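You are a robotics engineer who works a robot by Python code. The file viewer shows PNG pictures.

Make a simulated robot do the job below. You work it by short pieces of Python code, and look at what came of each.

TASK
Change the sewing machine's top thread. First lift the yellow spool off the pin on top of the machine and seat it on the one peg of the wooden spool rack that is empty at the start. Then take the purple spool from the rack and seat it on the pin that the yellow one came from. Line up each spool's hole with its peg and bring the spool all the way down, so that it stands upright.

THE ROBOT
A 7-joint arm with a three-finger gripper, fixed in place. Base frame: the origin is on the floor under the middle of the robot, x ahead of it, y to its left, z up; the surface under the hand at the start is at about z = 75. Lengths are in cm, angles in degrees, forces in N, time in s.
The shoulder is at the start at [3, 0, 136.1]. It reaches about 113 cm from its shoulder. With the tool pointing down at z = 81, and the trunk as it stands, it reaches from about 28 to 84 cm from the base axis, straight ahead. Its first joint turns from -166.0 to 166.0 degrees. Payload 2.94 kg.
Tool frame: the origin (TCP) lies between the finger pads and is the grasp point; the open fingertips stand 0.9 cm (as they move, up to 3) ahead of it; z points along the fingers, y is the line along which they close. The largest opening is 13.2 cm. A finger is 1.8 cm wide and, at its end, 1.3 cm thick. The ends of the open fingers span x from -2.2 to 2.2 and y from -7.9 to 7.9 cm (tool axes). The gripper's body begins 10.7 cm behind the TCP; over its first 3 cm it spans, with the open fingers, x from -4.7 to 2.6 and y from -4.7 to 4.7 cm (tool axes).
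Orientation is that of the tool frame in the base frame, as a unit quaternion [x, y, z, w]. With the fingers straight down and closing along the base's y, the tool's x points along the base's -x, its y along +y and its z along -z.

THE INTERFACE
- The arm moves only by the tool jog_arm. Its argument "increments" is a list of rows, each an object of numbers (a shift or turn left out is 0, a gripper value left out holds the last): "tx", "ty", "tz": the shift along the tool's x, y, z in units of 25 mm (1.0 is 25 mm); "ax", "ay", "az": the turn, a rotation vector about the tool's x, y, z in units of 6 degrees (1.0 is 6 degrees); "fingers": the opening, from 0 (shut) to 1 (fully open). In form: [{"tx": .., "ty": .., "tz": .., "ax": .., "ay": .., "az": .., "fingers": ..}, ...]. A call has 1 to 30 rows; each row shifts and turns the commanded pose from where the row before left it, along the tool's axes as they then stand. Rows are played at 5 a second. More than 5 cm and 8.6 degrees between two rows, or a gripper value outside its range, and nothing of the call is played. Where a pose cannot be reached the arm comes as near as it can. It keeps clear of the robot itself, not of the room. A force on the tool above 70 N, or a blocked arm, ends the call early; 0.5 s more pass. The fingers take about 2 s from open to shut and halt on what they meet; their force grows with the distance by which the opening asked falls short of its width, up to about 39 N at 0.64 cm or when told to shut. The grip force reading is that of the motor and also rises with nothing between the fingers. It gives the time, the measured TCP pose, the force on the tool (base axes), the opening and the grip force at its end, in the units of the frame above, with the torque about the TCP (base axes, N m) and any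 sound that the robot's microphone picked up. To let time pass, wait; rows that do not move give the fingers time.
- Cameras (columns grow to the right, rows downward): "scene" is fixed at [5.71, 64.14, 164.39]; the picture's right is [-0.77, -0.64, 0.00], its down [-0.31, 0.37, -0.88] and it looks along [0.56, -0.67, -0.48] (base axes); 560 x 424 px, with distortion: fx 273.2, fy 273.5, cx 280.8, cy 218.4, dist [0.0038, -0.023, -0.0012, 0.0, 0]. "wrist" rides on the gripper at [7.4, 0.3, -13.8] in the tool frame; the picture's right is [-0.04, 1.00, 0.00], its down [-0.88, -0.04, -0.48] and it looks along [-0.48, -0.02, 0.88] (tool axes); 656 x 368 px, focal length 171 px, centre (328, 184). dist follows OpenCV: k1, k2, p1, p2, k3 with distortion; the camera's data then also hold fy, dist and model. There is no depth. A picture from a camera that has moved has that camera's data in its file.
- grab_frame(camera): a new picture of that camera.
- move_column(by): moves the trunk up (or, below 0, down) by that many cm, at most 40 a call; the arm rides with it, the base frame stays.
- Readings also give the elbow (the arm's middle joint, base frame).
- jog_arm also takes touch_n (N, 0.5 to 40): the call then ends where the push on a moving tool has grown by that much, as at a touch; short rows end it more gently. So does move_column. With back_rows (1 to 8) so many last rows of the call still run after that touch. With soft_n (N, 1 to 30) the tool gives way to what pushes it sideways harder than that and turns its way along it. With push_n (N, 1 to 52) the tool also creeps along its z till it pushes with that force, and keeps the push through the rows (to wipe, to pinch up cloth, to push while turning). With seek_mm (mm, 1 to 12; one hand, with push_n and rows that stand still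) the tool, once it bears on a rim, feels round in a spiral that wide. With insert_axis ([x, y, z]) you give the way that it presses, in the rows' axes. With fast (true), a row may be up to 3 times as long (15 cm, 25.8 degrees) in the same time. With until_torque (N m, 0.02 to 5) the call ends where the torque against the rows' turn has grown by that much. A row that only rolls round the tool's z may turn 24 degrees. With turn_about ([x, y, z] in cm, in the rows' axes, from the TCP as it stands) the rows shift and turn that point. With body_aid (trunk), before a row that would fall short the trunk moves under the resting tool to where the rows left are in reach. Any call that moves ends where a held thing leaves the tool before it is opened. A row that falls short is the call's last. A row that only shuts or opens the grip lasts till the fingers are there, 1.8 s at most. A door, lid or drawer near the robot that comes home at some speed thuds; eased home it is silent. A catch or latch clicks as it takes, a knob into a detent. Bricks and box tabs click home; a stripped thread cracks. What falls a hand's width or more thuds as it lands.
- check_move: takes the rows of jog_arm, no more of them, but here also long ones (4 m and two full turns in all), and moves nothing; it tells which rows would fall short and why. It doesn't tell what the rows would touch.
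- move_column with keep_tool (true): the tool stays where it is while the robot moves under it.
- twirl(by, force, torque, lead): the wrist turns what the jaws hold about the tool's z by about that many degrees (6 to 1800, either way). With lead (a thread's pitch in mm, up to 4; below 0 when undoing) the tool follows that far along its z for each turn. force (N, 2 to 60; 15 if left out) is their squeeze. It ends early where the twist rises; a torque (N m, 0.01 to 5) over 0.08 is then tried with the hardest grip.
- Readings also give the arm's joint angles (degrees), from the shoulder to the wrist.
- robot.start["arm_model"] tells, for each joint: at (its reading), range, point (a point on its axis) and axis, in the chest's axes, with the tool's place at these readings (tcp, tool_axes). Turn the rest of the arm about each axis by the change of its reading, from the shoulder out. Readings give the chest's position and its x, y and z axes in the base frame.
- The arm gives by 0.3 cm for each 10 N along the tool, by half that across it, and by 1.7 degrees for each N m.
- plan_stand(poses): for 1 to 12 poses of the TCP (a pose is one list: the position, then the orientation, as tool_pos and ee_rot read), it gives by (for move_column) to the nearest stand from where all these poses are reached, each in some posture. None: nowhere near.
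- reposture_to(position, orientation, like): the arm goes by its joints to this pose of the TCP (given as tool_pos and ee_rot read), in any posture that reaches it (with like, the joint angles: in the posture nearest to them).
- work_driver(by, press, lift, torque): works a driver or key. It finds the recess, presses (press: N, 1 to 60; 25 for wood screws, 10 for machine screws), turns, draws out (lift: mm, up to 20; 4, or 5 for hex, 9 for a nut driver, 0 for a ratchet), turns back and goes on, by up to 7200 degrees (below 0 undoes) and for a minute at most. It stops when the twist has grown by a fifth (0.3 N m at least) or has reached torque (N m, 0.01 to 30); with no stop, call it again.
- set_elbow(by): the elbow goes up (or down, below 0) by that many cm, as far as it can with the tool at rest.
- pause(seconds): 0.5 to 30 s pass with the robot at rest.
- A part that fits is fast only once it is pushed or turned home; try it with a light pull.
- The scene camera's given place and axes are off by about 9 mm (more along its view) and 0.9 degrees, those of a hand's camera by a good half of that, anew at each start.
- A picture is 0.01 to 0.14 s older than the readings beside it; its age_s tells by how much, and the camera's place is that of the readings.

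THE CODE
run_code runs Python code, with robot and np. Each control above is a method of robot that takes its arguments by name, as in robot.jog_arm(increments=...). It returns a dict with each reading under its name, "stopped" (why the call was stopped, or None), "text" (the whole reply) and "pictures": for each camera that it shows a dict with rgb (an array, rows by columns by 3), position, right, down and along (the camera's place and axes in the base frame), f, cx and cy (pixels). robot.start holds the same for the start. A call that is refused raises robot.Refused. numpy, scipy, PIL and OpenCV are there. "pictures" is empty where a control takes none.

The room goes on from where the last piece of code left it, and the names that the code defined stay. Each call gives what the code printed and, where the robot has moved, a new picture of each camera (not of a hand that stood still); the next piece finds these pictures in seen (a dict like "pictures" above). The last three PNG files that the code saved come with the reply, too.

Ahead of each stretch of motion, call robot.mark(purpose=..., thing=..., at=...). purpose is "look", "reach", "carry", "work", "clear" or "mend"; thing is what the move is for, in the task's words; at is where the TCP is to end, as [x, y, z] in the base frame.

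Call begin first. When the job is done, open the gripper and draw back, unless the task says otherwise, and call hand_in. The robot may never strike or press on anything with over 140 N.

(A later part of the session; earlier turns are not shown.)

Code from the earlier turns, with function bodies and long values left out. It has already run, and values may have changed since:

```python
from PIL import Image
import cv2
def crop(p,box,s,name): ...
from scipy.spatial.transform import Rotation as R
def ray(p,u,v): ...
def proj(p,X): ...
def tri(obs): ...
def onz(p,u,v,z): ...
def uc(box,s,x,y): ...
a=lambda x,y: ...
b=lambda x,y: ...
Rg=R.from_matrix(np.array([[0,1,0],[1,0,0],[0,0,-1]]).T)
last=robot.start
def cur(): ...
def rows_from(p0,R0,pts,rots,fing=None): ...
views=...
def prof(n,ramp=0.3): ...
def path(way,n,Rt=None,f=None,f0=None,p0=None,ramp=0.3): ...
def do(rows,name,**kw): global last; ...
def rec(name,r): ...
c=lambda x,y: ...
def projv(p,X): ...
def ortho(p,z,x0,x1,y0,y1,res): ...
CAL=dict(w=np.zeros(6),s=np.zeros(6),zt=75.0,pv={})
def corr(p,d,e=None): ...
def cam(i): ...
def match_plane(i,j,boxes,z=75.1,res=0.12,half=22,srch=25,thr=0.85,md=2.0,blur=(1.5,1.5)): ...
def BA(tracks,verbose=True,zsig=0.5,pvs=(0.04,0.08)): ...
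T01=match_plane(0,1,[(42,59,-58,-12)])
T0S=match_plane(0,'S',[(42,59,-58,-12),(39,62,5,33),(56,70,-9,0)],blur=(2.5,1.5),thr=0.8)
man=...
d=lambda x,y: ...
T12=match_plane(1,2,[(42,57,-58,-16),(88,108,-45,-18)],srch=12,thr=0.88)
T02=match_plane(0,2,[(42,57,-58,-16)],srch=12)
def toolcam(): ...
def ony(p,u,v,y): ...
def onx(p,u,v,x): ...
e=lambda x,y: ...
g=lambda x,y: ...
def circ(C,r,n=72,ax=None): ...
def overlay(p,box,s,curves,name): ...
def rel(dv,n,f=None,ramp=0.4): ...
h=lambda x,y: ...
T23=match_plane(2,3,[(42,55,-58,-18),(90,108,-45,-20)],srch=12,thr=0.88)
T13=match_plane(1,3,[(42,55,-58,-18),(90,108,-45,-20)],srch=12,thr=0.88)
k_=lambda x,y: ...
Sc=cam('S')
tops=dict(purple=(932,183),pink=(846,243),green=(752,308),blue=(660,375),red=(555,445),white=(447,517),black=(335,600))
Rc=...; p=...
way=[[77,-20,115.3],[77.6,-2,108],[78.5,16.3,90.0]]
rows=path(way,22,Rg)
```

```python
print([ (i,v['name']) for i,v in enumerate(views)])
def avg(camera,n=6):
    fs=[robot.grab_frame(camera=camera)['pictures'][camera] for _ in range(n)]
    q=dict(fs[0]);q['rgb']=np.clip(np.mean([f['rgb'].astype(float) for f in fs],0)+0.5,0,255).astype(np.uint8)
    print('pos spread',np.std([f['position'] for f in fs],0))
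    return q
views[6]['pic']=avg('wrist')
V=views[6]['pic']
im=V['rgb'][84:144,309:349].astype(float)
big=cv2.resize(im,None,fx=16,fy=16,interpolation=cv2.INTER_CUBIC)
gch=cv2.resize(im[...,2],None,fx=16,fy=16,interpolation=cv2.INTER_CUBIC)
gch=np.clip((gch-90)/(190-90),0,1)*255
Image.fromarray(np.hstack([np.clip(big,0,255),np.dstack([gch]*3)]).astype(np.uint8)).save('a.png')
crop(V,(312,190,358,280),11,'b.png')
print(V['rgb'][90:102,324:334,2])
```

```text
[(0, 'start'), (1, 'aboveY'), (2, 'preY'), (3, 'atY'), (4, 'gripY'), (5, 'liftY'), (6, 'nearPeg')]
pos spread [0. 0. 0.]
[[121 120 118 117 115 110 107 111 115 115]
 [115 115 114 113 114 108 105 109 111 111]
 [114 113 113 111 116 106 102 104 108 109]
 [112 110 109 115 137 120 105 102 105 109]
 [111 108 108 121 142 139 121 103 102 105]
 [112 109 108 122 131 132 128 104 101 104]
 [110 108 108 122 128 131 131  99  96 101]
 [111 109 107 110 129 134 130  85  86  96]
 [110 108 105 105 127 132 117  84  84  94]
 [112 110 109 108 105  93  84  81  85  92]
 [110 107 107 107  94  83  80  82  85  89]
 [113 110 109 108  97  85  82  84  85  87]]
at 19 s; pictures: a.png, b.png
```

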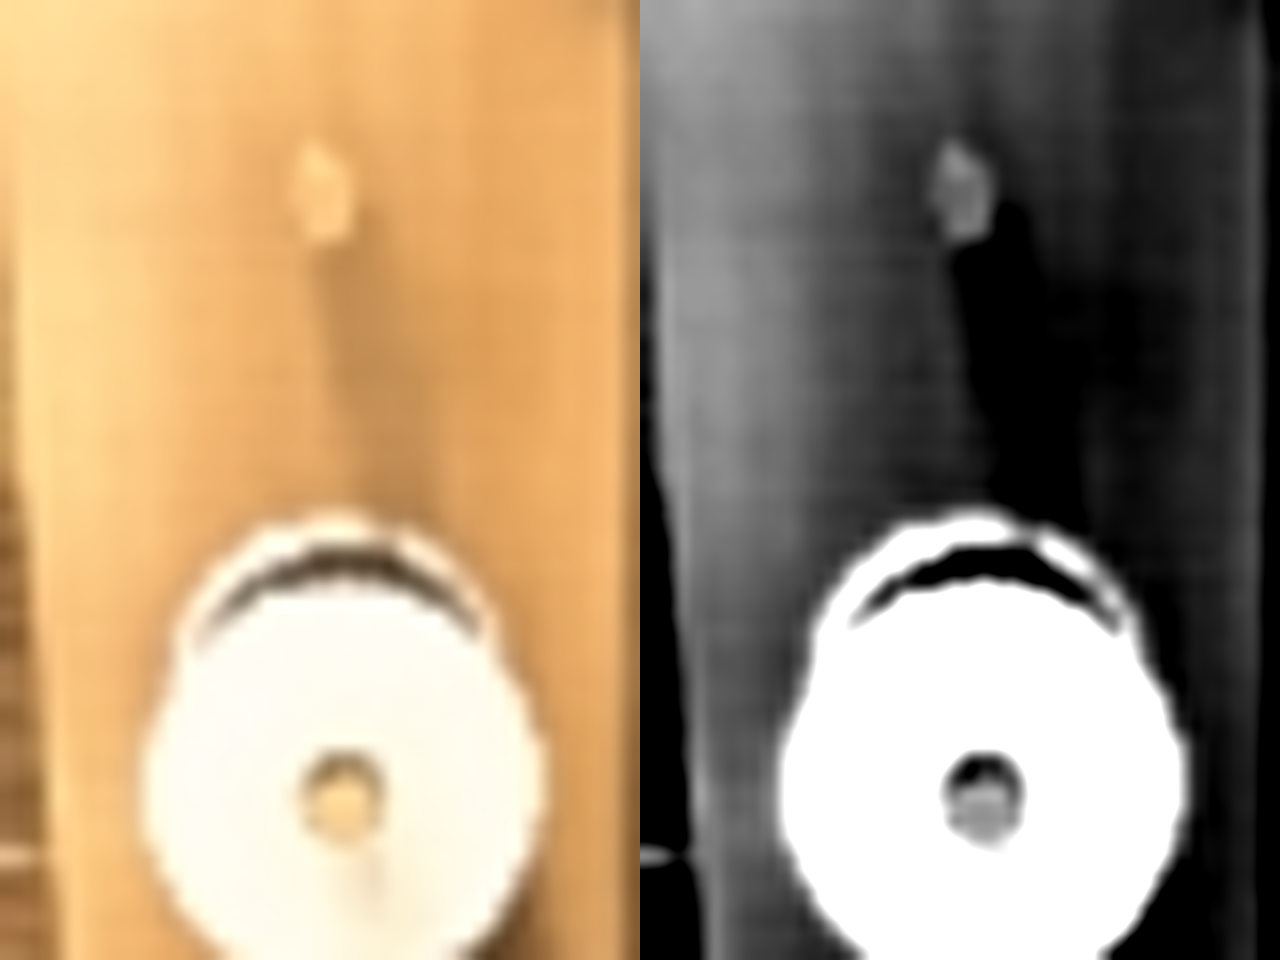

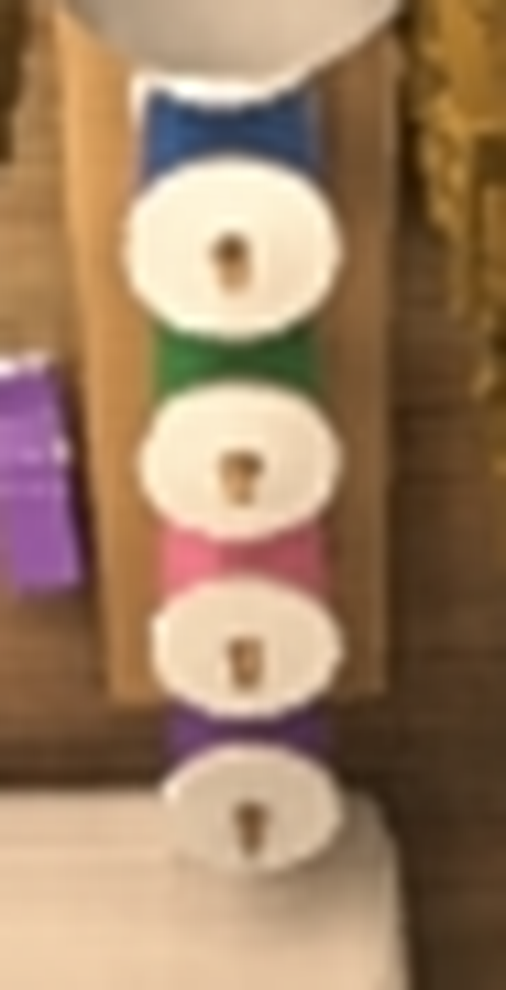

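```python
m_=lambda x,y:uc((309,84),16,x,y)
n_=lambda x,y:uc((312,190),11,x,y)
zt=CAL['zt']+0.1
T06=match_plane(0,6,[(41,64,9,33)],z=zt,srch=14,blur=(1.5,2.5),thr=0.85)
TS6=match_plane('S',6,[(41,64,9,33),(86,108,-3,13),(84,96,14,30)],z=zt,srch=14,blur=(1.5,3),thr=0.85)
T45=match_plane(4,5,[(42,55,-58,-18),(90,108,-45,-20)],z=zt,srch=12,thr=0.88)
T25=match_plane(2,5,[(42,55,-58,-18),(90,108,-45,-20)],z=zt,srch=12,thr=0.88)
T34=match_plane(3,4,[(42,55,-58,-18),(90,108,-45,-20)],z=zt,srch=12,thr=0.88)
print(len(T06),len(TS6))
man[3]['obs'].append((6,*n_(251,812),0.4))
man+= [dict(name='pink',obs=[('S',*k_(846,243),0.4),(6,*n_(246,650),0.4)]),
dict(name='green',obs=[('S',*k_(752,308),0.4),(6,*n_(241,463),0.4)]),
dict(name='blue',obs=[('S',*k_(660,375),0.4),(6,*n_(233,252),0.4)]),
dict(name='black',obs=[('S',*k_(335,600),0.4),(6,*m_(344,792),0.3)]),
dict(name='pegtop',obs=[('S',*k_(216,662),0.5),(6,*m_(324,208),0.3)]),
dict(name='pegbase',obs=[('S',*k_(232,781),0.5),(6,*m_(321,175),0.5)])]
TR=T01+T0S+T12+T02+T23+T13+T06+TS6+T45+T25+T34
BA(TR+man)
print({i:v for i,v in CAL['pv'].items()})
tc0,ps=toolcam();print(ps);tc=corr(tc0,CAL['w'])
for i,v in enumerate(views):
    cm=cam(i)
    # tool pose implied by refined camera
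    Mc=np.array([cm['right'],cm['down'],cm['along']]).T;Mt=np.array([tc['right'],tc['down'],tc['along']]).T
    Rt=Mc@Mt.T;pt=cm['position']-Rt@tc['position']
    print(v['name'],v['pos'],pt,np.degrees((R.from_matrix(Rt)*Rg.inv()).as_rotvec()),np.degrees((v['rot']*Rg.inv()).as_rotvec()))
```

```text
27 43
w [-0.05  0.28  0.48 -0.33 -0.36 -0.4 ] sd [0.1  0.15 0.22 0.1  0.09 0.09]
s [ 0.08  0.01 -0.34 -0.29 -0.83 -0.84] sd [0.29 0.35 0.24 0.14 0.12 0.09]
zt 75.74 0.25 cost 101.0 580
{0: (111, 0.05), 1: (76, 0.04), 'S': (81, 0.1), 2: (86, 0.04), 3: (67, 0.03), 6: (77, 0.04), 4: (46, 0.03), 5: (40, 0.03)}
Ytop [ 76.73 -36.9  108.24] [0.08 0.08 0.27] [[(0.0), (0.0)], [(0.5), (0.1)], [(0.4), (0.3)], [(-0.1), (0.1)], [(-0.1), (-0.1)]]
lampsw [114.68 -59.13  78.07] [0.47 0.34 0.57] [[(0.1), (0.1)], [(0.1), (0.1)], [(0.2), (0.2)]]
winder [ 72.05 -45.62 104.22] [0.15 0.32 0.54] [[(-0.2), (0.2)], [(-0.1), (0.0)], [(0.0), (-0.1)]]
purple [78.65 -6.64 81.28] [0.11 0.16 0.28] [[(-0.1), (0.4)], [(0.0), (0.5)], [(-0.1), (0.0)]]
pink [78.67 -2.52 81.24] [0.12 0.27 0.34] [[(-0.0), (0.1)], [(0.0), (0.0)]]
green [78.68  1.7  81.22] [0.12 0.25 0.35] [[(-0.0), (0.1)], [(0.0), (0.0)]]
blue [78.67  5.75 81.06] [0.12 0.22 0.36] [[(-0.1), (0.2)], [(0.0), (0.1)]]
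black [78.66 18.48 81.1 ] [0.11 0.12 0.35] [[(-0.0), (0.0)], [(-0.0), (0.0)]]
pegtop [78.65 22.64 81.82] [0.11 0.11 0.37] [[(-0.1), (0.0)], [(-0.0), (0.0)]]
pegbase [78.63 22.77 77.13] [0.13 0.12 0.39] [[(-0.0), (0.0)], [(-0.0), (0.0)]]
{0: array([ 0.  ,  0.  ,  0.  , -0.02, -0.03, -0.04]), 1: array([ 0.03,  0.  , -0.04,  0.1 ,  0.04, -0.02]), 2: array([-0.02,  0.  ,  0.06, -0.07,  0.01,  0.  ]), 3: array([-0.02,  0.02, -0.  , -0.1 , -0.04, -0.01]), 4: array([-0.  , -0.01, -0.01,  0.03, -0.01,  0.  ]), 5: array([ 0.  , -0.01, -0.01,  0.06,  0.02, -0.01]), 6: array([ 0.01, -0.  ,  0.01, -0.01, -0.  ,  0.05])}
[[  7.32   0.38 -13.58]
 [  7.27   0.26 -13.61]
 [  7.45   0.3  -13.69]
 [  7.55   0.29 -13.6 ]
 [  7.45   0.27 -13.65]
 [  7.33   0.37 -13.8 ]
 [  7.56   0.41 -13.62]]
start [ 52.46 -32.38 128.17] [ 52.61 -32.35 128.13] [ 0.09 -0.06 89.98] [ 0.36  0.   90.  ]
aboveY [ 73.45 -36.22 119.7 ] [ 73.44 -36.32 119.68] [-0.1  -0.05  0.2 ] [-0.24  0.08  0.24]
preY [ 76.88 -36.91 112.87] [ 76.84 -36.92 112.87] [ 0.02 -0.3  -0.31] [ 0.08 -0.24 -0.32]
atY [ 76.54 -37.17 107.73] [ 76.48 -37.07 107.7 ] [ 0.12 -0.13 -0.29] [ 0.16 -0.16 -0.32]
gripY [ 76.55 -37.12 107.7 ] [ 76.47 -37.06 107.7 ] [ 0.3   0.03 -0.35] [ 0.24 -0.08 -0.4 ]
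liftY [ 76.34 -37.02 115.12] [ 76.4  -37.09 115.26] [ 0.28 -0.11 -0.36] [ 0.24 -0.08 -0.4 ]
nearPeg [78.42 16.15 90.02] [78.51 16.3  89.97] [ 0.15 -0.27  0.08] [ 0.08 -0.24  0.16]
at 19 s; pictures: none, as the robot has not moved
```

```python
def toolpose(i):
    cm=cam(i)
    Mc=np.array([cm['right'],cm['down'],cm['along']]).T;Mt=np.array([tc['right'],tc['down'],tc['along']]).T
    Rt=Mc@Mt.T;return cm['position']-Rt@tc['position'],R.from_matrix(Rt)
pY,RYc=toolpose(4)
zt_top=pY[2]-man[0]['X'][2]
hY=onz(tc,*m_(0,0),0) if False else onz(tc,*uc((268,70),8,517,897),zt_top)
print('hole top in tool',hY, onz(tc,*uc((278,110),9,493,648),zt_top),'pin in tool',RYc.inv().apply(man[0]['X']-pY))
cv=[(circ(hY,1.58),(255,0,0)),(circ(hY,0.35),(255,0,0)),(circ(hY+[0,0,3.95],1.58),(0,0,255))]
q=dict(tc);q['rgb']=views[5]['pic']['rgb'];i1=overlay(q,(305,140,360,205),12,cv,None)
q['rgb']=views[6]['pic']['rgb'];i2=overlay(q,(305,140,360,205),12,cv,None)
Image.fromarray(np.hstack([i1,i2])).save('c.png')
pt,Rt=toolpose(6)
peg=np.array([78.645,22.67,81.85])
hb=hY+[0,0,3.95]
dw=peg+[0,0,1.0]-(pt+Rg.apply(hb));print(dw)
p,Rc=cur();tgt=p+dw
rows=path([p+dw*[0.6,0.62,0.35],tgt],8,Rg,ramp=0.45)
robot.mark(purpose='carry',thing='yellow spool',at=[float(x) for x in tgt])
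r=do(rows,'overPeg')
views[-1]['pic']=avg('wrist')
crop(views[-1]['pic'],(278,105,388,235),8,'a.png')
crop(views[-1]['scene'],(190,275,240,325),18,'b.png')
```

```text
hole top in tool [ 0.13  0.21 -0.54] [ 0.14  0.22 -0.54] pin in tool [ 0.16  0.26 -0.54]
[-0.07  6.23 -3.71]
overPeg | time_s: 20.6 ; tool_pos: [78.51, 22.51, 86.03] ; ee_rot: [0.707, 0.707, 0.001, 0.005] ; ft_force: [-0.1, 0.0, -0.3] ; torque: [-0.02, 0.0, -0.02] ; finger_gap: 2.92 ; finger_force: 18.5 ; joint angles: [-16.7, 73.7, 20.1, 36.1, -0.5, 49.4, 106.9] ; elbow: [44.5, 12.54, 136.9] ; joints allow a turn about the tool's z of: [60.0, -270.0] ; trunk travel left (down, up): [-42.5, 11.5] ; chest position: [0.96, 0.41, 135.99] ; chest axes: [[1.0, 0.0, -0.0071], [0.0, 1.0, -0.0029], [0.0071, 0.0029, 1.0]]
pos spread [0. 0. 0.]
at 21 s; pictures: scene, wrist, c.png, a.png, b.png
```

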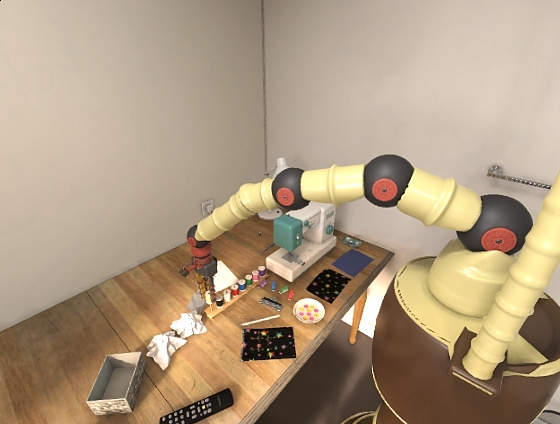

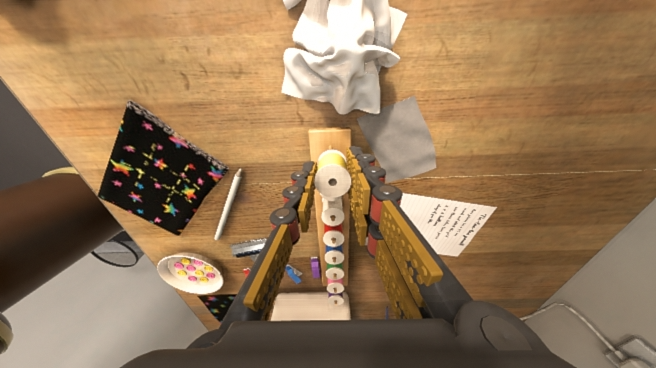

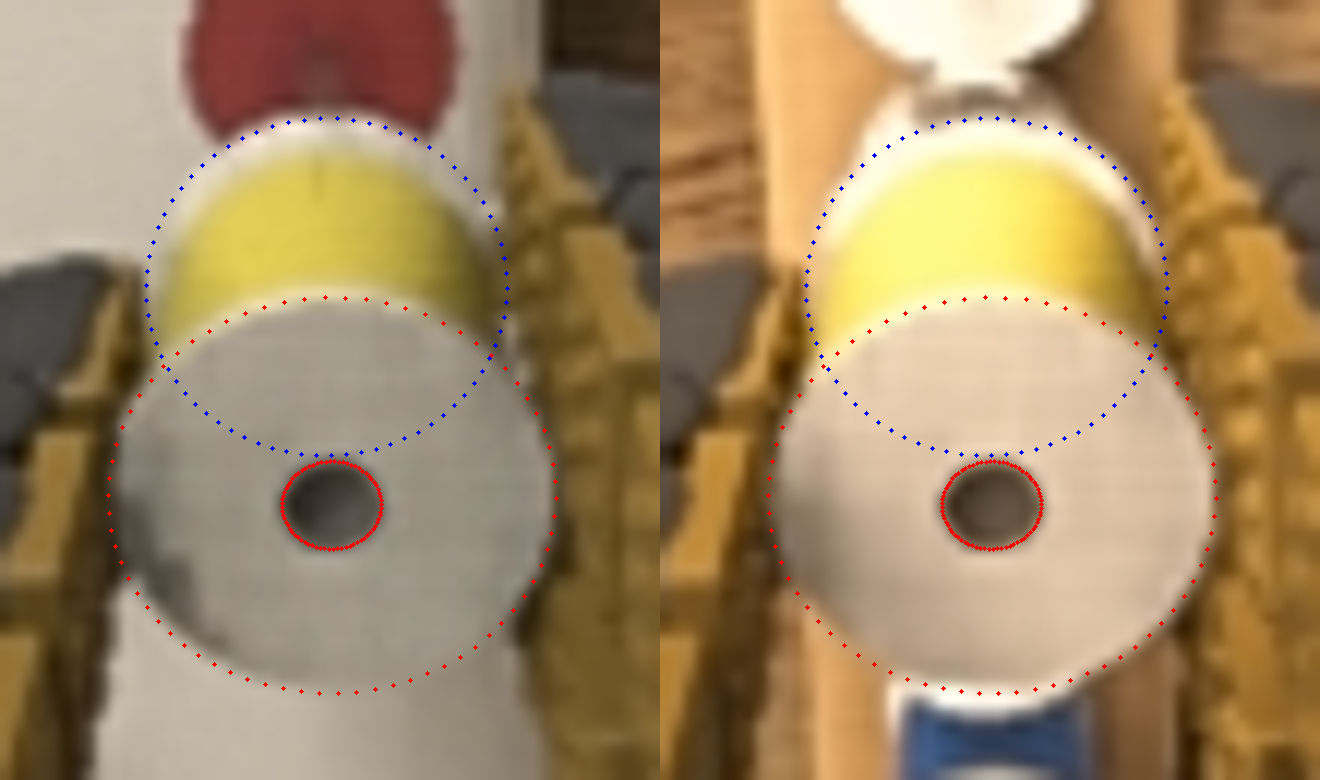

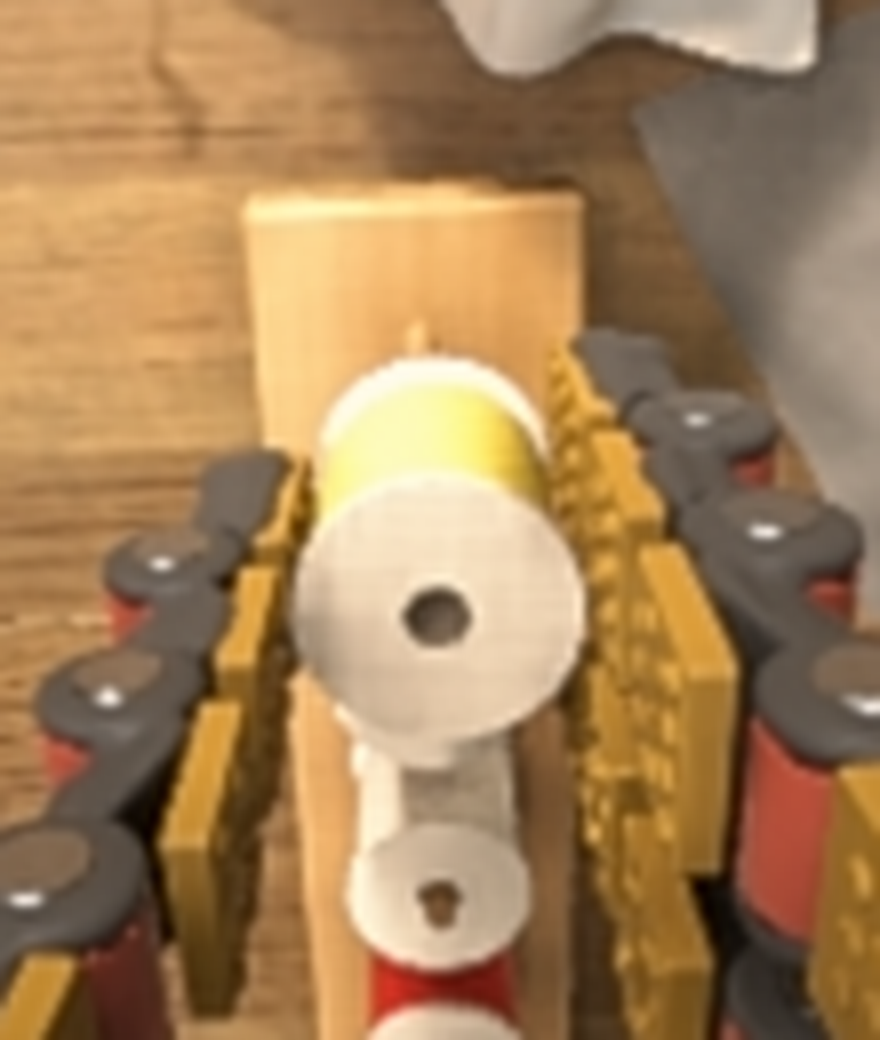

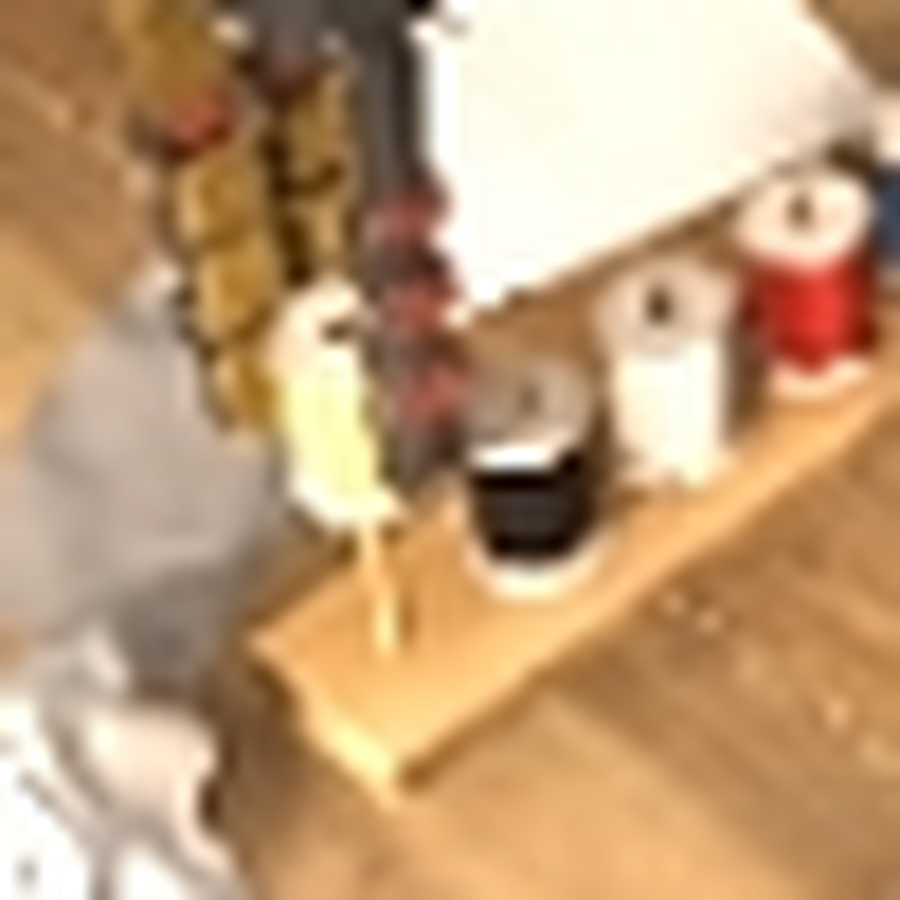

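```python
zt=CAL['zt']+0.1
T67=match_plane(6,7,[(43,66,10,40),(86,108,0,40),(62,72,18,40)],z=zt,srch=10,thr=0.9)
print(len(T67))
o_=lambda x,y:uc((278,105),8,x,y)
byname={t['name']:t for t in man}
man+=[dict(name='cornerL',obs=[(6,*uc((268,70),8,318,60),0.5),(7,*o_(243,198),0.5)]),dict(name='cornerR',obs=[(6,*uc((268,70),8,648,47),0.5),(7,*o_(584,194),0.5)])]
TR=TR+T67
BA(TR+man)
tc0,ps=toolcam();tc=corr(tc0,CAL['w'])
pY,RYc=toolpose(4)
hY=onz(tc,*uc((268,70),8,517,897),pY[2]-man[0]['X'][2]);hb=hY+[0,0,3.95]
pt,Rt=toolpose(7)
print('tool',pt,np.degrees((Rt*Rg.inv()).as_rotvec()),'hole bottom',pt+Rt.apply(hb),'hole top',pt+Rt.apply(hY),'peg',byname['pegtop']['X'])
P=byname['pegtop']['X']
overlay(cam(7),(305,125,360,200),13,[(np.array([[P[0],P[1],z] for z in np.arange(77.15,81.9,0.5)]),(255,0,0)),(circ([P[0],P[1],77.15],0.25,16),(0,0,255))],'a.png');
```

```text
41
w [-0.02  0.27  0.46 -0.38 -0.38 -0.33] sd [0.09 0.15 0.22 0.09 0.08 0.08]
s [-0.04 -0.   -0.29 -0.29 -0.79 -0.82] sd [0.28 0.35 0.22 0.13 0.11 0.08]
zt 75.75 0.24 cost 110.8 664
{0: (111, 0.05), 1: (76, 0.04), 'S': (81, 0.1), 2: (86, 0.04), 3: (67, 0.03), 6: (120, 0.05), 4: (46, 0.03), 5: (40, 0.03), 7: (43, 0.07)}
Ytop [ 76.76 -36.91 108.24] [0.08 0.08 0.27] [[(0.1), (0.0)], [(0.5), (0.1)], [(0.4), (0.4)], [(-0.1), (0.1)], [(-0.1), (-0.1)]]
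lampsw [114.7  -59.21  78.08] [0.47 0.33 0.56] [[(0.1), (0.1)], [(0.1), (0.1)], [(0.2), (0.2)]]
winder [ 72.05 -45.63 104.23] [0.15 0.32 0.54] [[(-0.2), (0.2)], [(-0.1), (0.1)], [(0.0), (-0.1)]]
purple [78.69 -6.66 81.3 ] [0.11 0.16 0.28] [[(-0.1), (0.4)], [(0.0), (0.4)], [(-0.1), (0.0)]]
pink [78.71 -2.54 81.26] [0.11 0.27 0.34] [[(-0.0), (0.1)], [(0.0), (0.0)]]
green [78.73  1.68 81.24] [0.11 0.24 0.34] [[(-0.0), (0.1)], [(0.0), (0.0)]]
blue [78.72  5.73 81.08] [0.11 0.22 0.36] [[(-0.1), (0.2)], [(0.0), (0.1)]]
black [78.72 18.46 81.12] [0.1  0.11 0.35] [[(-0.0), (0.0)], [(-0.0), (0.0)]]
pegtop [78.72 22.62 81.85] [0.1  0.1  0.37] [[(-0.1), (0.0)], [(-0.0), (0.0)]]
pegbase [78.69 22.74 77.16] [0.11 0.11 0.38] [[(-0.0), (0.0)], [(-0.0), (0.0)]]
cornerL [75.92 24.91 76.37] [0.11 0.1  0.41] [[(-0.0), (0.0)], [(0.0), (-0.0)]]
cornerR [81.4  24.84 76.84] [0.11 0.1  0.4 ] [[(0.1), (-0.0)], [(-0.1), (0.0)]]
tool [78.56 22.4  86.04] [-0.33 -0.48  0.07] hole bottom [78.83 22.5  82.62] hole top [78.8  22.52 86.57] peg [78.72 22.62 81.85]
at 21 s; pictures: a.png
```

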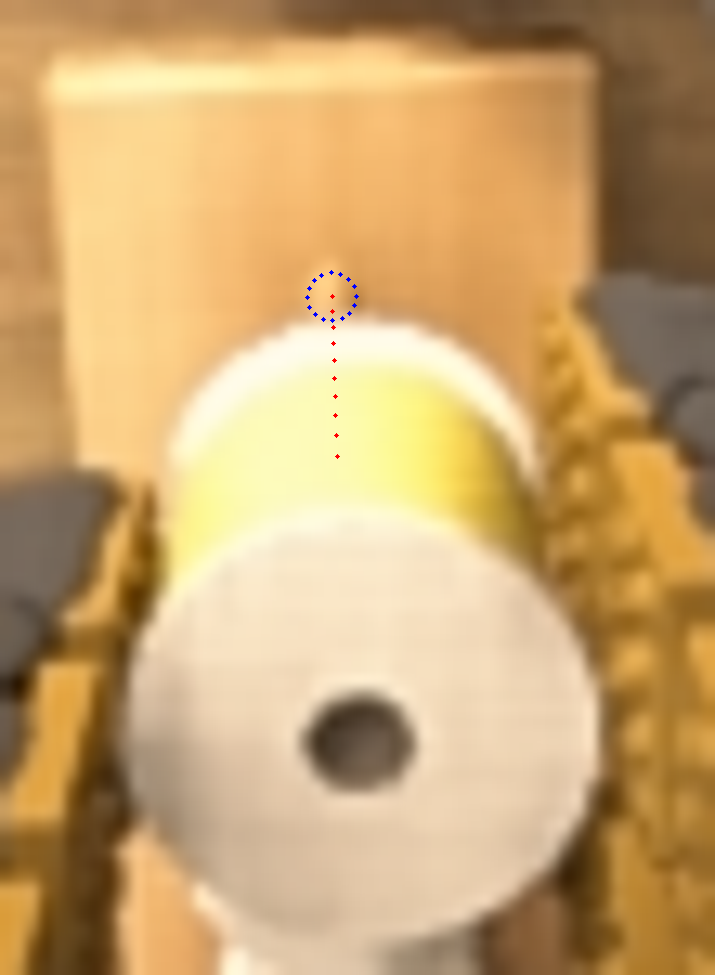

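```python
def wrows(dws,Rc=None,f=None):
    if Rc is None: Rc=cur()[1]
    rows=[]
    for dw in dws:
        t=Rc.inv().apply(np.array(dw,float))/2.5
        r=dict(tx=float(t[0]),ty=float(t[1]),tz=float(t[2]))
        if f is not None: r['fingers']=f
        rows.append(r)
    return rows
dws=[[-0.11,0.15,-0.25]]+[[0,0,-0.16]]*8+[[0,0,-0.45]]*7+[[0,0,-0.15]]*8
robot.mark(purpose='carry',thing='yellow spool',at=[78.4,22.65,80.6])
r=do(wrows(dws,Rt),'downY',touch_n=4)
crop(views[-1]['pic'],(278,115,388,235),8,'a.png')
crop(views[-1]['scene'],(190,275,240,325),18,'b.png')
```

```text
downY | time_s: 26.1 ; tool_pos: [78.49, 22.56, 80.69] ; ee_rot: [0.706, 0.708, -0.001, 0.0] ; ft_force: [-1.1, 0.7, 2.0] ; torque: [0.05, -0.02, 0.0] ; finger_gap: 2.92 ; finger_force: 18.2 ; joint angles: [-16.6, 82.7, 16.7, 30.3, 0.1, 50.0, 106.4] ; elbow: [44.89, 12.55, 131.09] ; joints allow a turn about the tool's z of: [60.0, -280.0] ; trunk travel left (down, up): [-42.5, 11.5] ; chest position: [0.92, 0.4, 135.99] ; chest axes: [[1.0, 0.0, -0.0067], [-0.0001, 1.0, -0.0028], [0.0067, 0.0028, 1.0]] ; stopped in row 24: the force on the tool changed by as much as was asked; the commanded pose now lies on the row's line, as far along as the tool got
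at 26 s; pictures: scene, wrist, a.png, b.png
```

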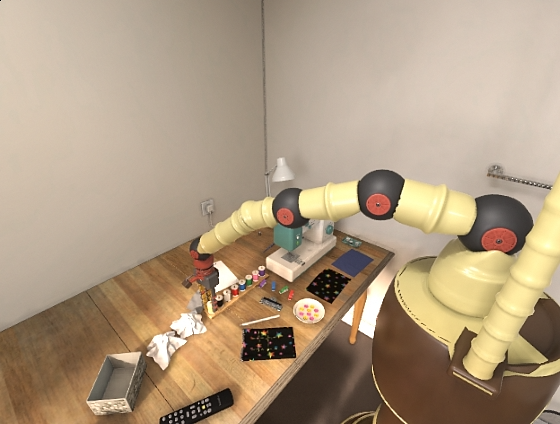

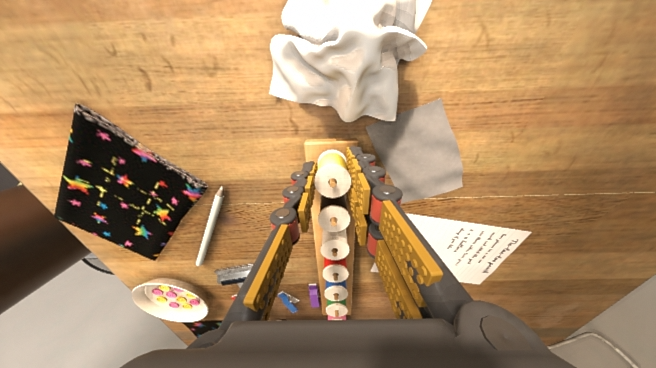

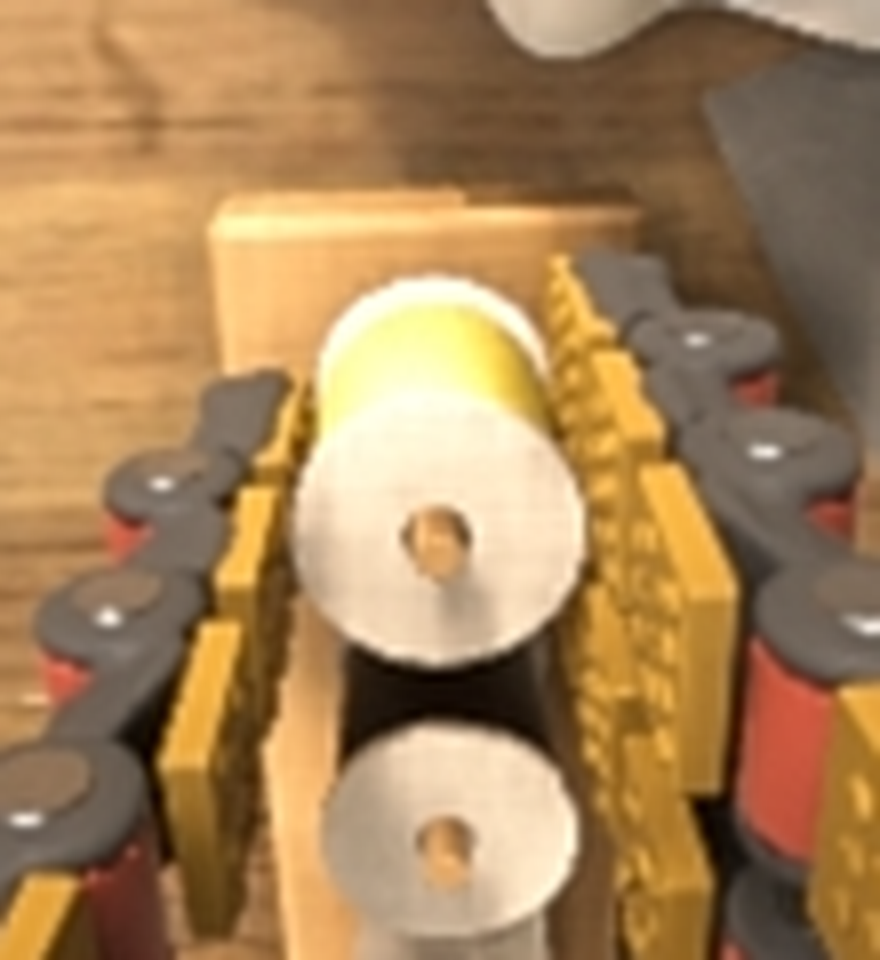

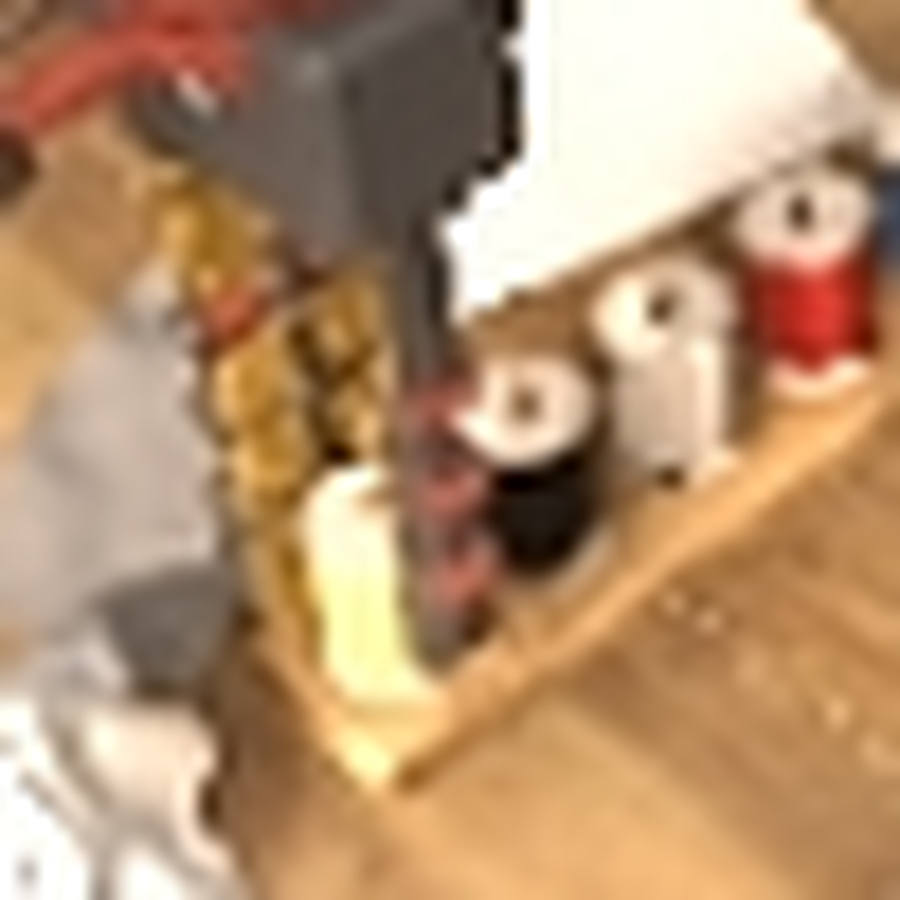

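```python
p,Rc=cur()
robot.mark(purpose='clear',thing='yellow spool',at=[float(p[0]),float(p[1]),86.5])
rows=[dict(fingers=0.36)]*3+wrows([[0,0,z] for z in np.diff(np.r_[0,prof(6,0.45)])*5.6],Rg,f=0.36)
r=do(rows,'releaseY')
crop(views[-1]['pic'],(278,105,388,235),8,'a.png')
print('teal',tri([(cam('S'),*a(600,350)[1:]),(cam(0),*b(935,420)[1:])]),tri([(cam('S'),*a(508,305)[1:]),(cam(0),*b(915,592)[1:])]))
```

```text
releaseY | time_s: 28.9 ; tool_pos: [78.29, 22.72, 85.99] ; ee_rot: [0.706, 0.708, -0.001, 0.0] ; ft_force: [0.9, -0.7, 0.1] ; torque: [0.02, 0.01, -0.04] ; finger_gap: 4.69 ; finger_force: 0.1 ; joint angles: [-16.8, 74.0, 19.5, 36.3, 0.0, 49.8, 106.6] ; elbow: [44.56, 12.65, 136.78] ; joints allow a turn about the tool's z of: [60.0, -280.0] ; trunk travel left (down, up): [-42.5, 11.5] ; chest position: [0.95, 0.41, 135.99] ; chest axes: [[1.0, 0.0, -0.007], [0.0, 1.0, -0.0029], [0.007, 0.0029, 1.0]]
teal (array([ 69.29, -15.7 , 102.83]), [0.1, 0.1]) (array([ 78.3 , -15.55, 103.39]), [0.04, 0.04])
at 29 s; pictures: scene, wrist, a.png
```

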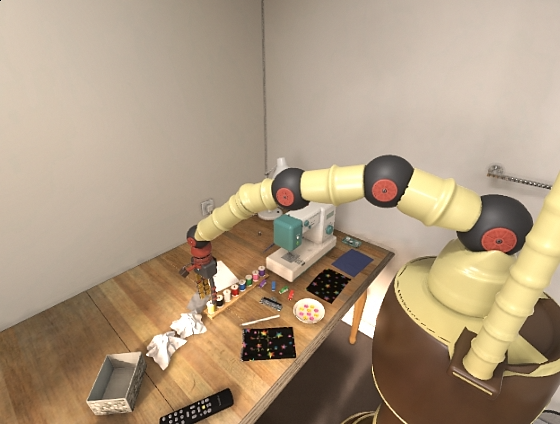

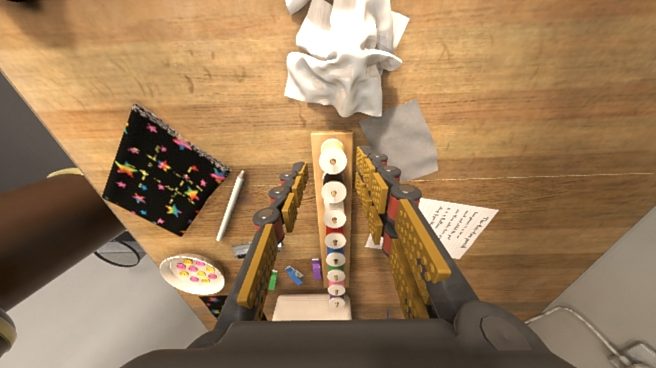

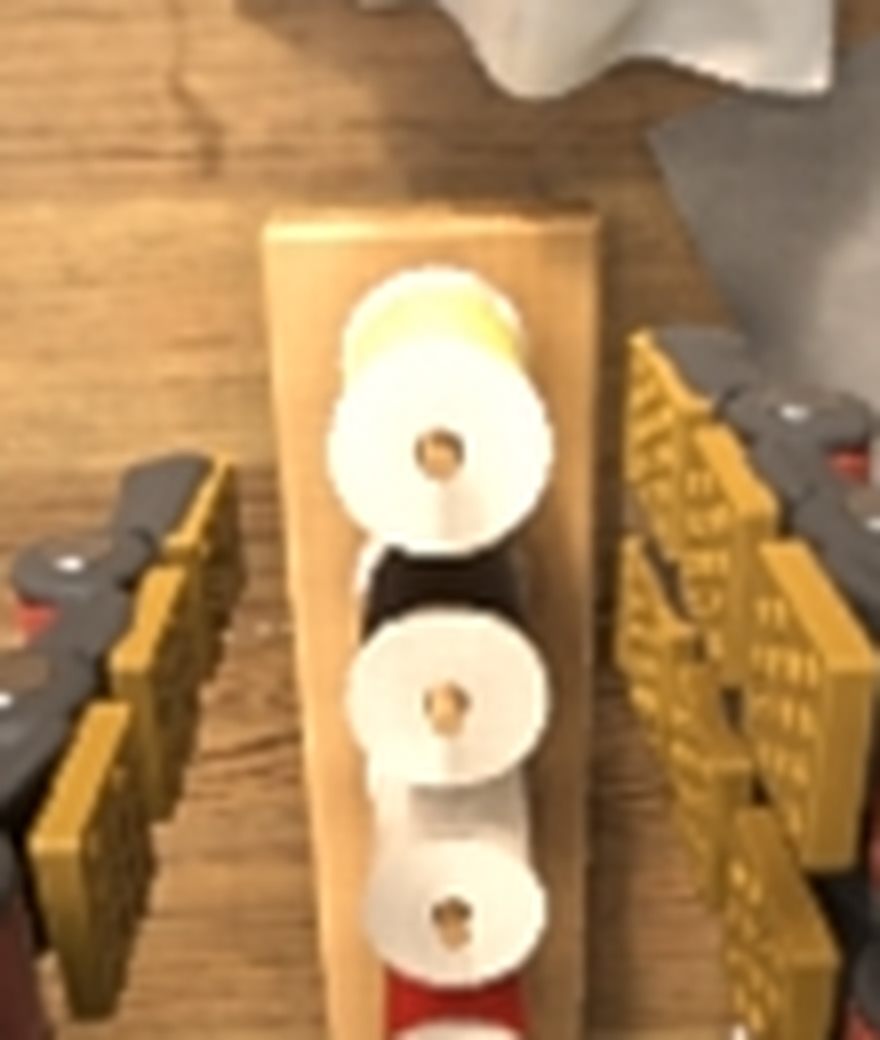

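```python
tgt=[78.45,-6.65,85.6]
rows=path([[78.4,8,86.6],tgt],13,Rg,f=0.34,ramp=0.4)
print(robot.check_move(increments=rows)['text'])
robot.mark(purpose='reach',thing='purple spool',at=tgt)
r=do(rows,'aboveP')
views[-1]['pic']=avg('wrist')
crop(views[-1]['pic'],(278,105,388,235),8,'a.png')
crop(views[-1]['scene'],(220,180,320,300),8,'b.png')
```

```text
every row is in reach
aboveP | time_s: 32.5 ; tool_pos: [78.32, -6.76, 86.08] ; ee_rot: [0.709, 0.705, -0.001, 0.0] ; ft_force: [0.1, -0.3, -0.2] ; torque: [-0.01, -0.03, 0.0] ; finger_gap: 4.5 ; finger_force: 0.1 ; joint angles: [5.2, 67.2, 24.4, 43.9, -0.2, 44.1, 85.2] ; elbow: [45.69, -3.66, 139.83] ; joints allow a turn about the tool's z of: [80.0, -250.0] ; trunk travel left (down, up): [-42.5, 11.5] ; chest position: [0.89, 0.05, 135.99] ; chest axes: [[1.0, 0.0, -0.0071], [0.0, 1.0, -0.0003], [0.0071, 0.0003, 1.0]]
pos spread [0. 0. 0.]
at 33 s; pictures: scene, wrist, a.png, b.png
```

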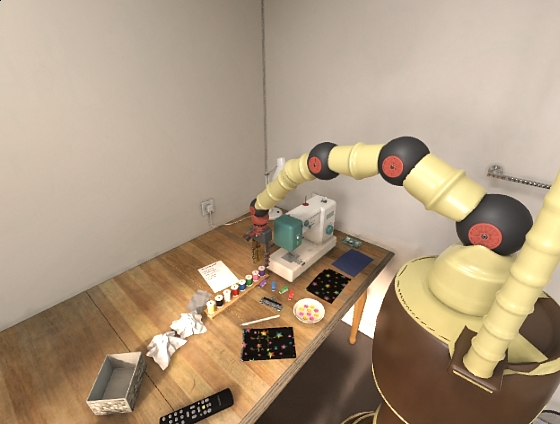

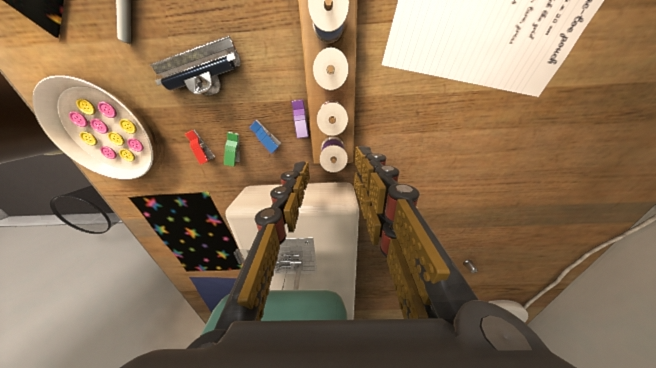

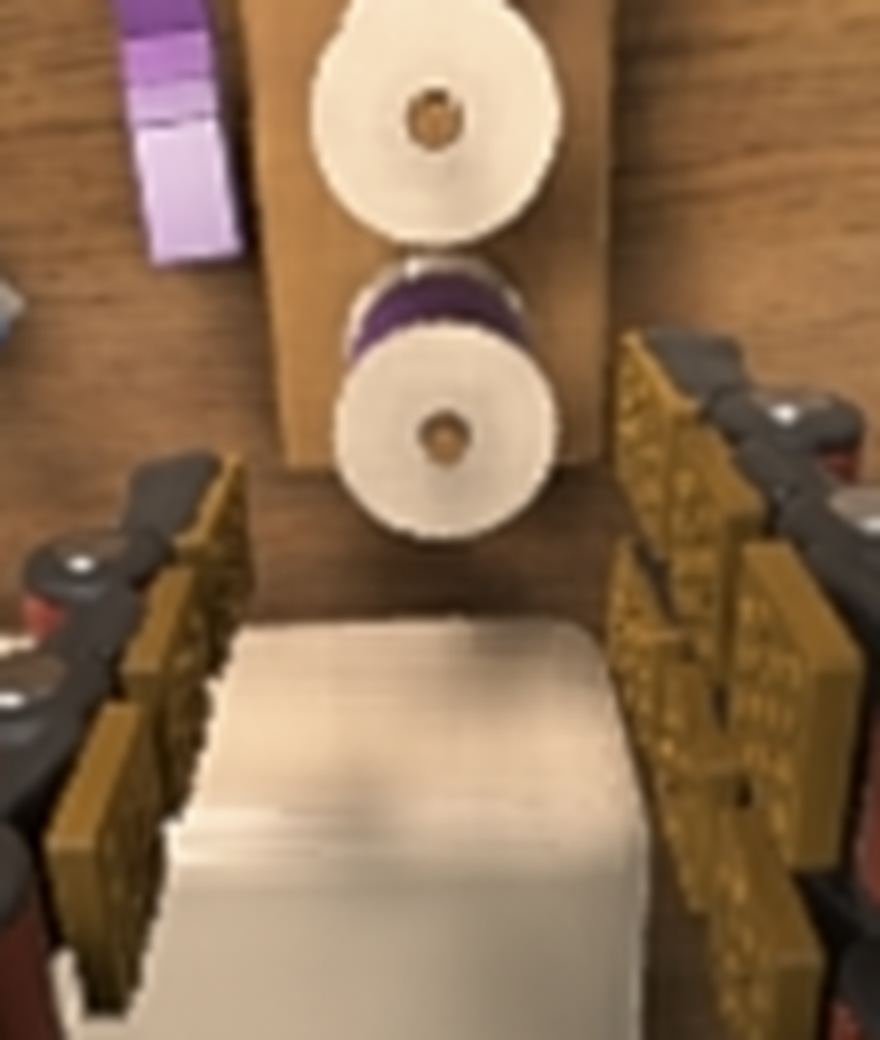

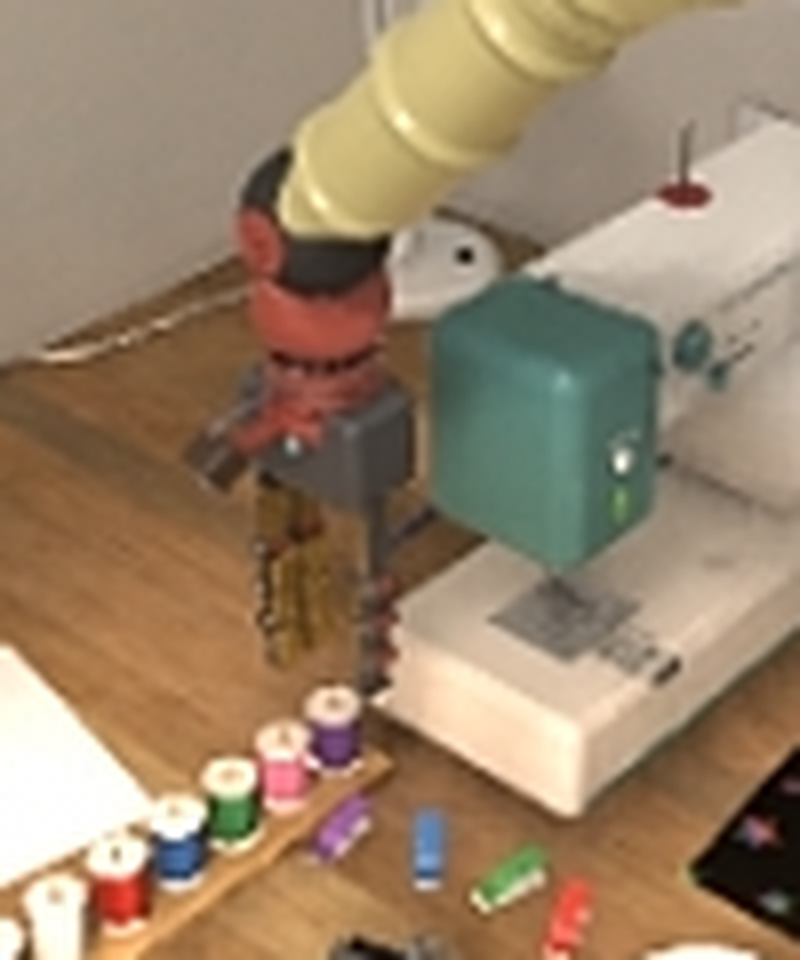

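```python
print([(i,v['name']) for i,v in enumerate(views)])
zt=CAL['zt']+0.1
T78=match_plane(7,8,[(48,66,12,40),(88,105,8,40)],z=zt,srch=10,thr=0.9)
T79=match_plane(7,9,[(43,66,10,40),(86,108,0,40)],z=zt,srch=10,thr=0.9)
T6A=match_plane(6,10,[(88,108,-3,10)],z=zt,srch=10,thr=0.88,blur=(1.5,2))
T0A=match_plane(0,10,[(42,59,-36,-12)],z=zt,srch=10,thr=0.85,blur=(1.5,2))
print(len(T78),len(T79),len(T6A),len(T0A))
byname['purple']['obs'].append((10,*o_(445,434),0.3))
byname['pink']['obs'].append((10,*o_(436,118),0.3))
byname['black']['obs']+= [(9,*o_(448,702),0.3),(8,*uc((278,115),8,450,837),0.3)]
man+=[dict(name='Yrack',obs=[(9,*o_(440,451),0.3),(8,*uc((278,115),8,437,535),0.3)])]
TR=TR+T78+T79+T6A+T0A
BA(TR+man)
byname={t['name']:t for t in man}
tc0,ps=toolcam();tc=corr(tc0,CAL['w'])
pY,RYc=toolpose(4)
hY=onz(tc,*uc((268,70),8,517,897),pY[2]-man[0]['X'][2]);print('hY',hY)
for i in (4,8,9,10): 
    pt,Rt=toolpose(i);print(i,pt,np.degrees((Rt*Rg.inv()).as_rotvec()))
print('purple in tool',Rt.inv().apply(byname['purple']['X']-pt))
print('pads',onx(tc,*o_(240,458),0.9),onx(tc,*o_(618,337),2.2))
```

```text
[(0, 'start'), (1, 'aboveY'), (2, 'preY'), (3, 'atY'), (4, 'gripY'), (5, 'liftY'), (6, 'nearPeg'), (7, 'overPeg'), (8, 'downY'), (9, 'releaseY'), (10, 'aboveP')]
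25 38 3 26
w [-0.04  0.28  0.43 -0.38 -0.34 -0.3 ] sd [0.08 0.14 0.21 0.07 0.07 0.07]
s [ 0.08  0.13 -0.35 -0.24 -0.83 -0.8 ] sd [0.26 0.33 0.2  0.13 0.1  0.08]
zt 75.71 0.24 cost 208.2 857
{0: (137, 0.05), 1: (76, 0.04), 'S': (81, 0.1), 2: (86, 0.04), 3: (67, 0.03), 6: (123, 0.06), 4: (46, 0.03), 5: (40, 0.03), 7: (106, 0.07), 8: (27, 0.06), 9: (40, 0.07), 10: (31, 0.04)}
Ytop [ 76.75 -36.91 108.26] [0.08 0.08 0.27] [[(0.0), (0.0)], [(0.4), (0.1)], [(0.3), (0.3)], [(-0.1), (0.1)], [(-0.1), (-0.1)]]
lampsw [114.74 -59.22  78.09] [0.46 0.33 0.56] [[(0.1), (0.1)], [(0.1), (0.0)], [(0.2), (0.2)]]
winder [ 72.05 -45.63 104.25] [0.14 0.32 0.54] [[(-0.2), (0.2)], [(-0.1), (0.1)], [(0.0), (-0.1)]]
purple [78.67 -6.73 81.26] [0.08 0.1  0.27] [[(-0.3), (0.3)], [(0.1), (0.4)], [(-0.1), (0.1)], [(0.0), (-0.1)]]
pink [78.68 -2.54 81.26] [0.08 0.09 0.26] [[(-0.0), (0.1)], [(-0.0), (0.0)], [(0.0), (-0.0)]]
green [78.71  1.68 81.23] [0.1  0.24 0.34] [[(-0.0), (0.1)], [(0.0), (0.0)]]
blue [78.7   5.72 81.06] [0.1  0.22 0.35] [[(-0.1), (0.2)], [(0.0), (0.1)]]
black [78.72 18.48 81.17] [0.08 0.1  0.25] [[(-0.1), (-0.2)], [(0.1), (0.0)], [(-0.0), (-0.1)], [(-0.1), (0.0)]]
pegtop [78.7  22.63 81.8 ] [0.09 0.09 0.37] [[(-0.1), (0.0)], [(-0.0), (0.0)]]
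pegbase [78.68 22.76 77.12] [0.11 0.1  0.38] [[(-0.0), (0.0)], [(-0.0), (0.0)]]
cornerL [75.89 24.93 76.34] [0.1  0.09 0.41] [[(-0.0), (0.0)], [(0.0), (-0.0)]]
cornerR [81.39 24.86 76.8 ] [0.1  0.09 0.4 ] [[(0.1), (-0.0)], [(-0.1), (0.0)]]
Yrack [78.7  22.72 81.39] [0.08 0.19 0.43] [[(-0.1), (-0.0)], [(0.1), (0.0)]]
hY [ 0.09  0.23 -0.54]
4 [ 76.47 -37.03 107.72] [ 0.28  0.04 -0.37]
8 [78.46 22.48 80.62] [0.06 0.01 0.11]
9 [78.38 22.74 85.99] [-0.04  0.05  0.1 ]
10 [78.24 -6.86 86.09] [-0.26 -0.13 -0.18]
purple in tool [0.15 0.42 4.82]
pads [ 0.9  -2.11  2.23] [2.2  2.44 2.3 ]
at 33 s; pictures: none, as the robot has not moved
```

```python
dv=np.array([0.06,0.20,5.36]);p,Rc=cur();tgt=p+Rc.apply(dv)
robot.mark(purpose='reach',thing='purple spool',at=[float(x) for x in tgt])
r=do(rel(dv,7),'atP')
views[-1]['pic']=avg('wrist')
crop(views[-1]['pic'],(278,125,388,235),9,'a.png')
crop(views[-1]['scene'],(220,190,320,300),8,'b.png')
```

```text
atP | time_s: 34.3 ; tool_pos: [78.59, -6.73, 80.5] ; ee_rot: [0.709, 0.705, -0.001, 0.0] ; ft_force: [-0.7, 0.8, -0.2] ; torque: [-0.01, 0.0, -0.02] ; finger_gap: 4.5 ; finger_force: 0.1 ; joint angles: [5.1, 75.6, 21.9, 38.1, -0.2, 43.8, 85.3] ; elbow: [46.15, -4.11, 134.63] ; joints allow a turn about the tool's z of: [80.0, -250.0] ; trunk travel left (down, up): [-42.5, 11.5] ; chest position: [0.91, 0.06, 135.99] ; chest axes: [[1.0, 0.0, -0.0072], [0.0, 1.0, -0.0003], [0.0072, 0.0003, 1.0]]
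pos spread [0. 0. 0.]
at 34 s; pictures: scene, wrist, a.png, b.png
```

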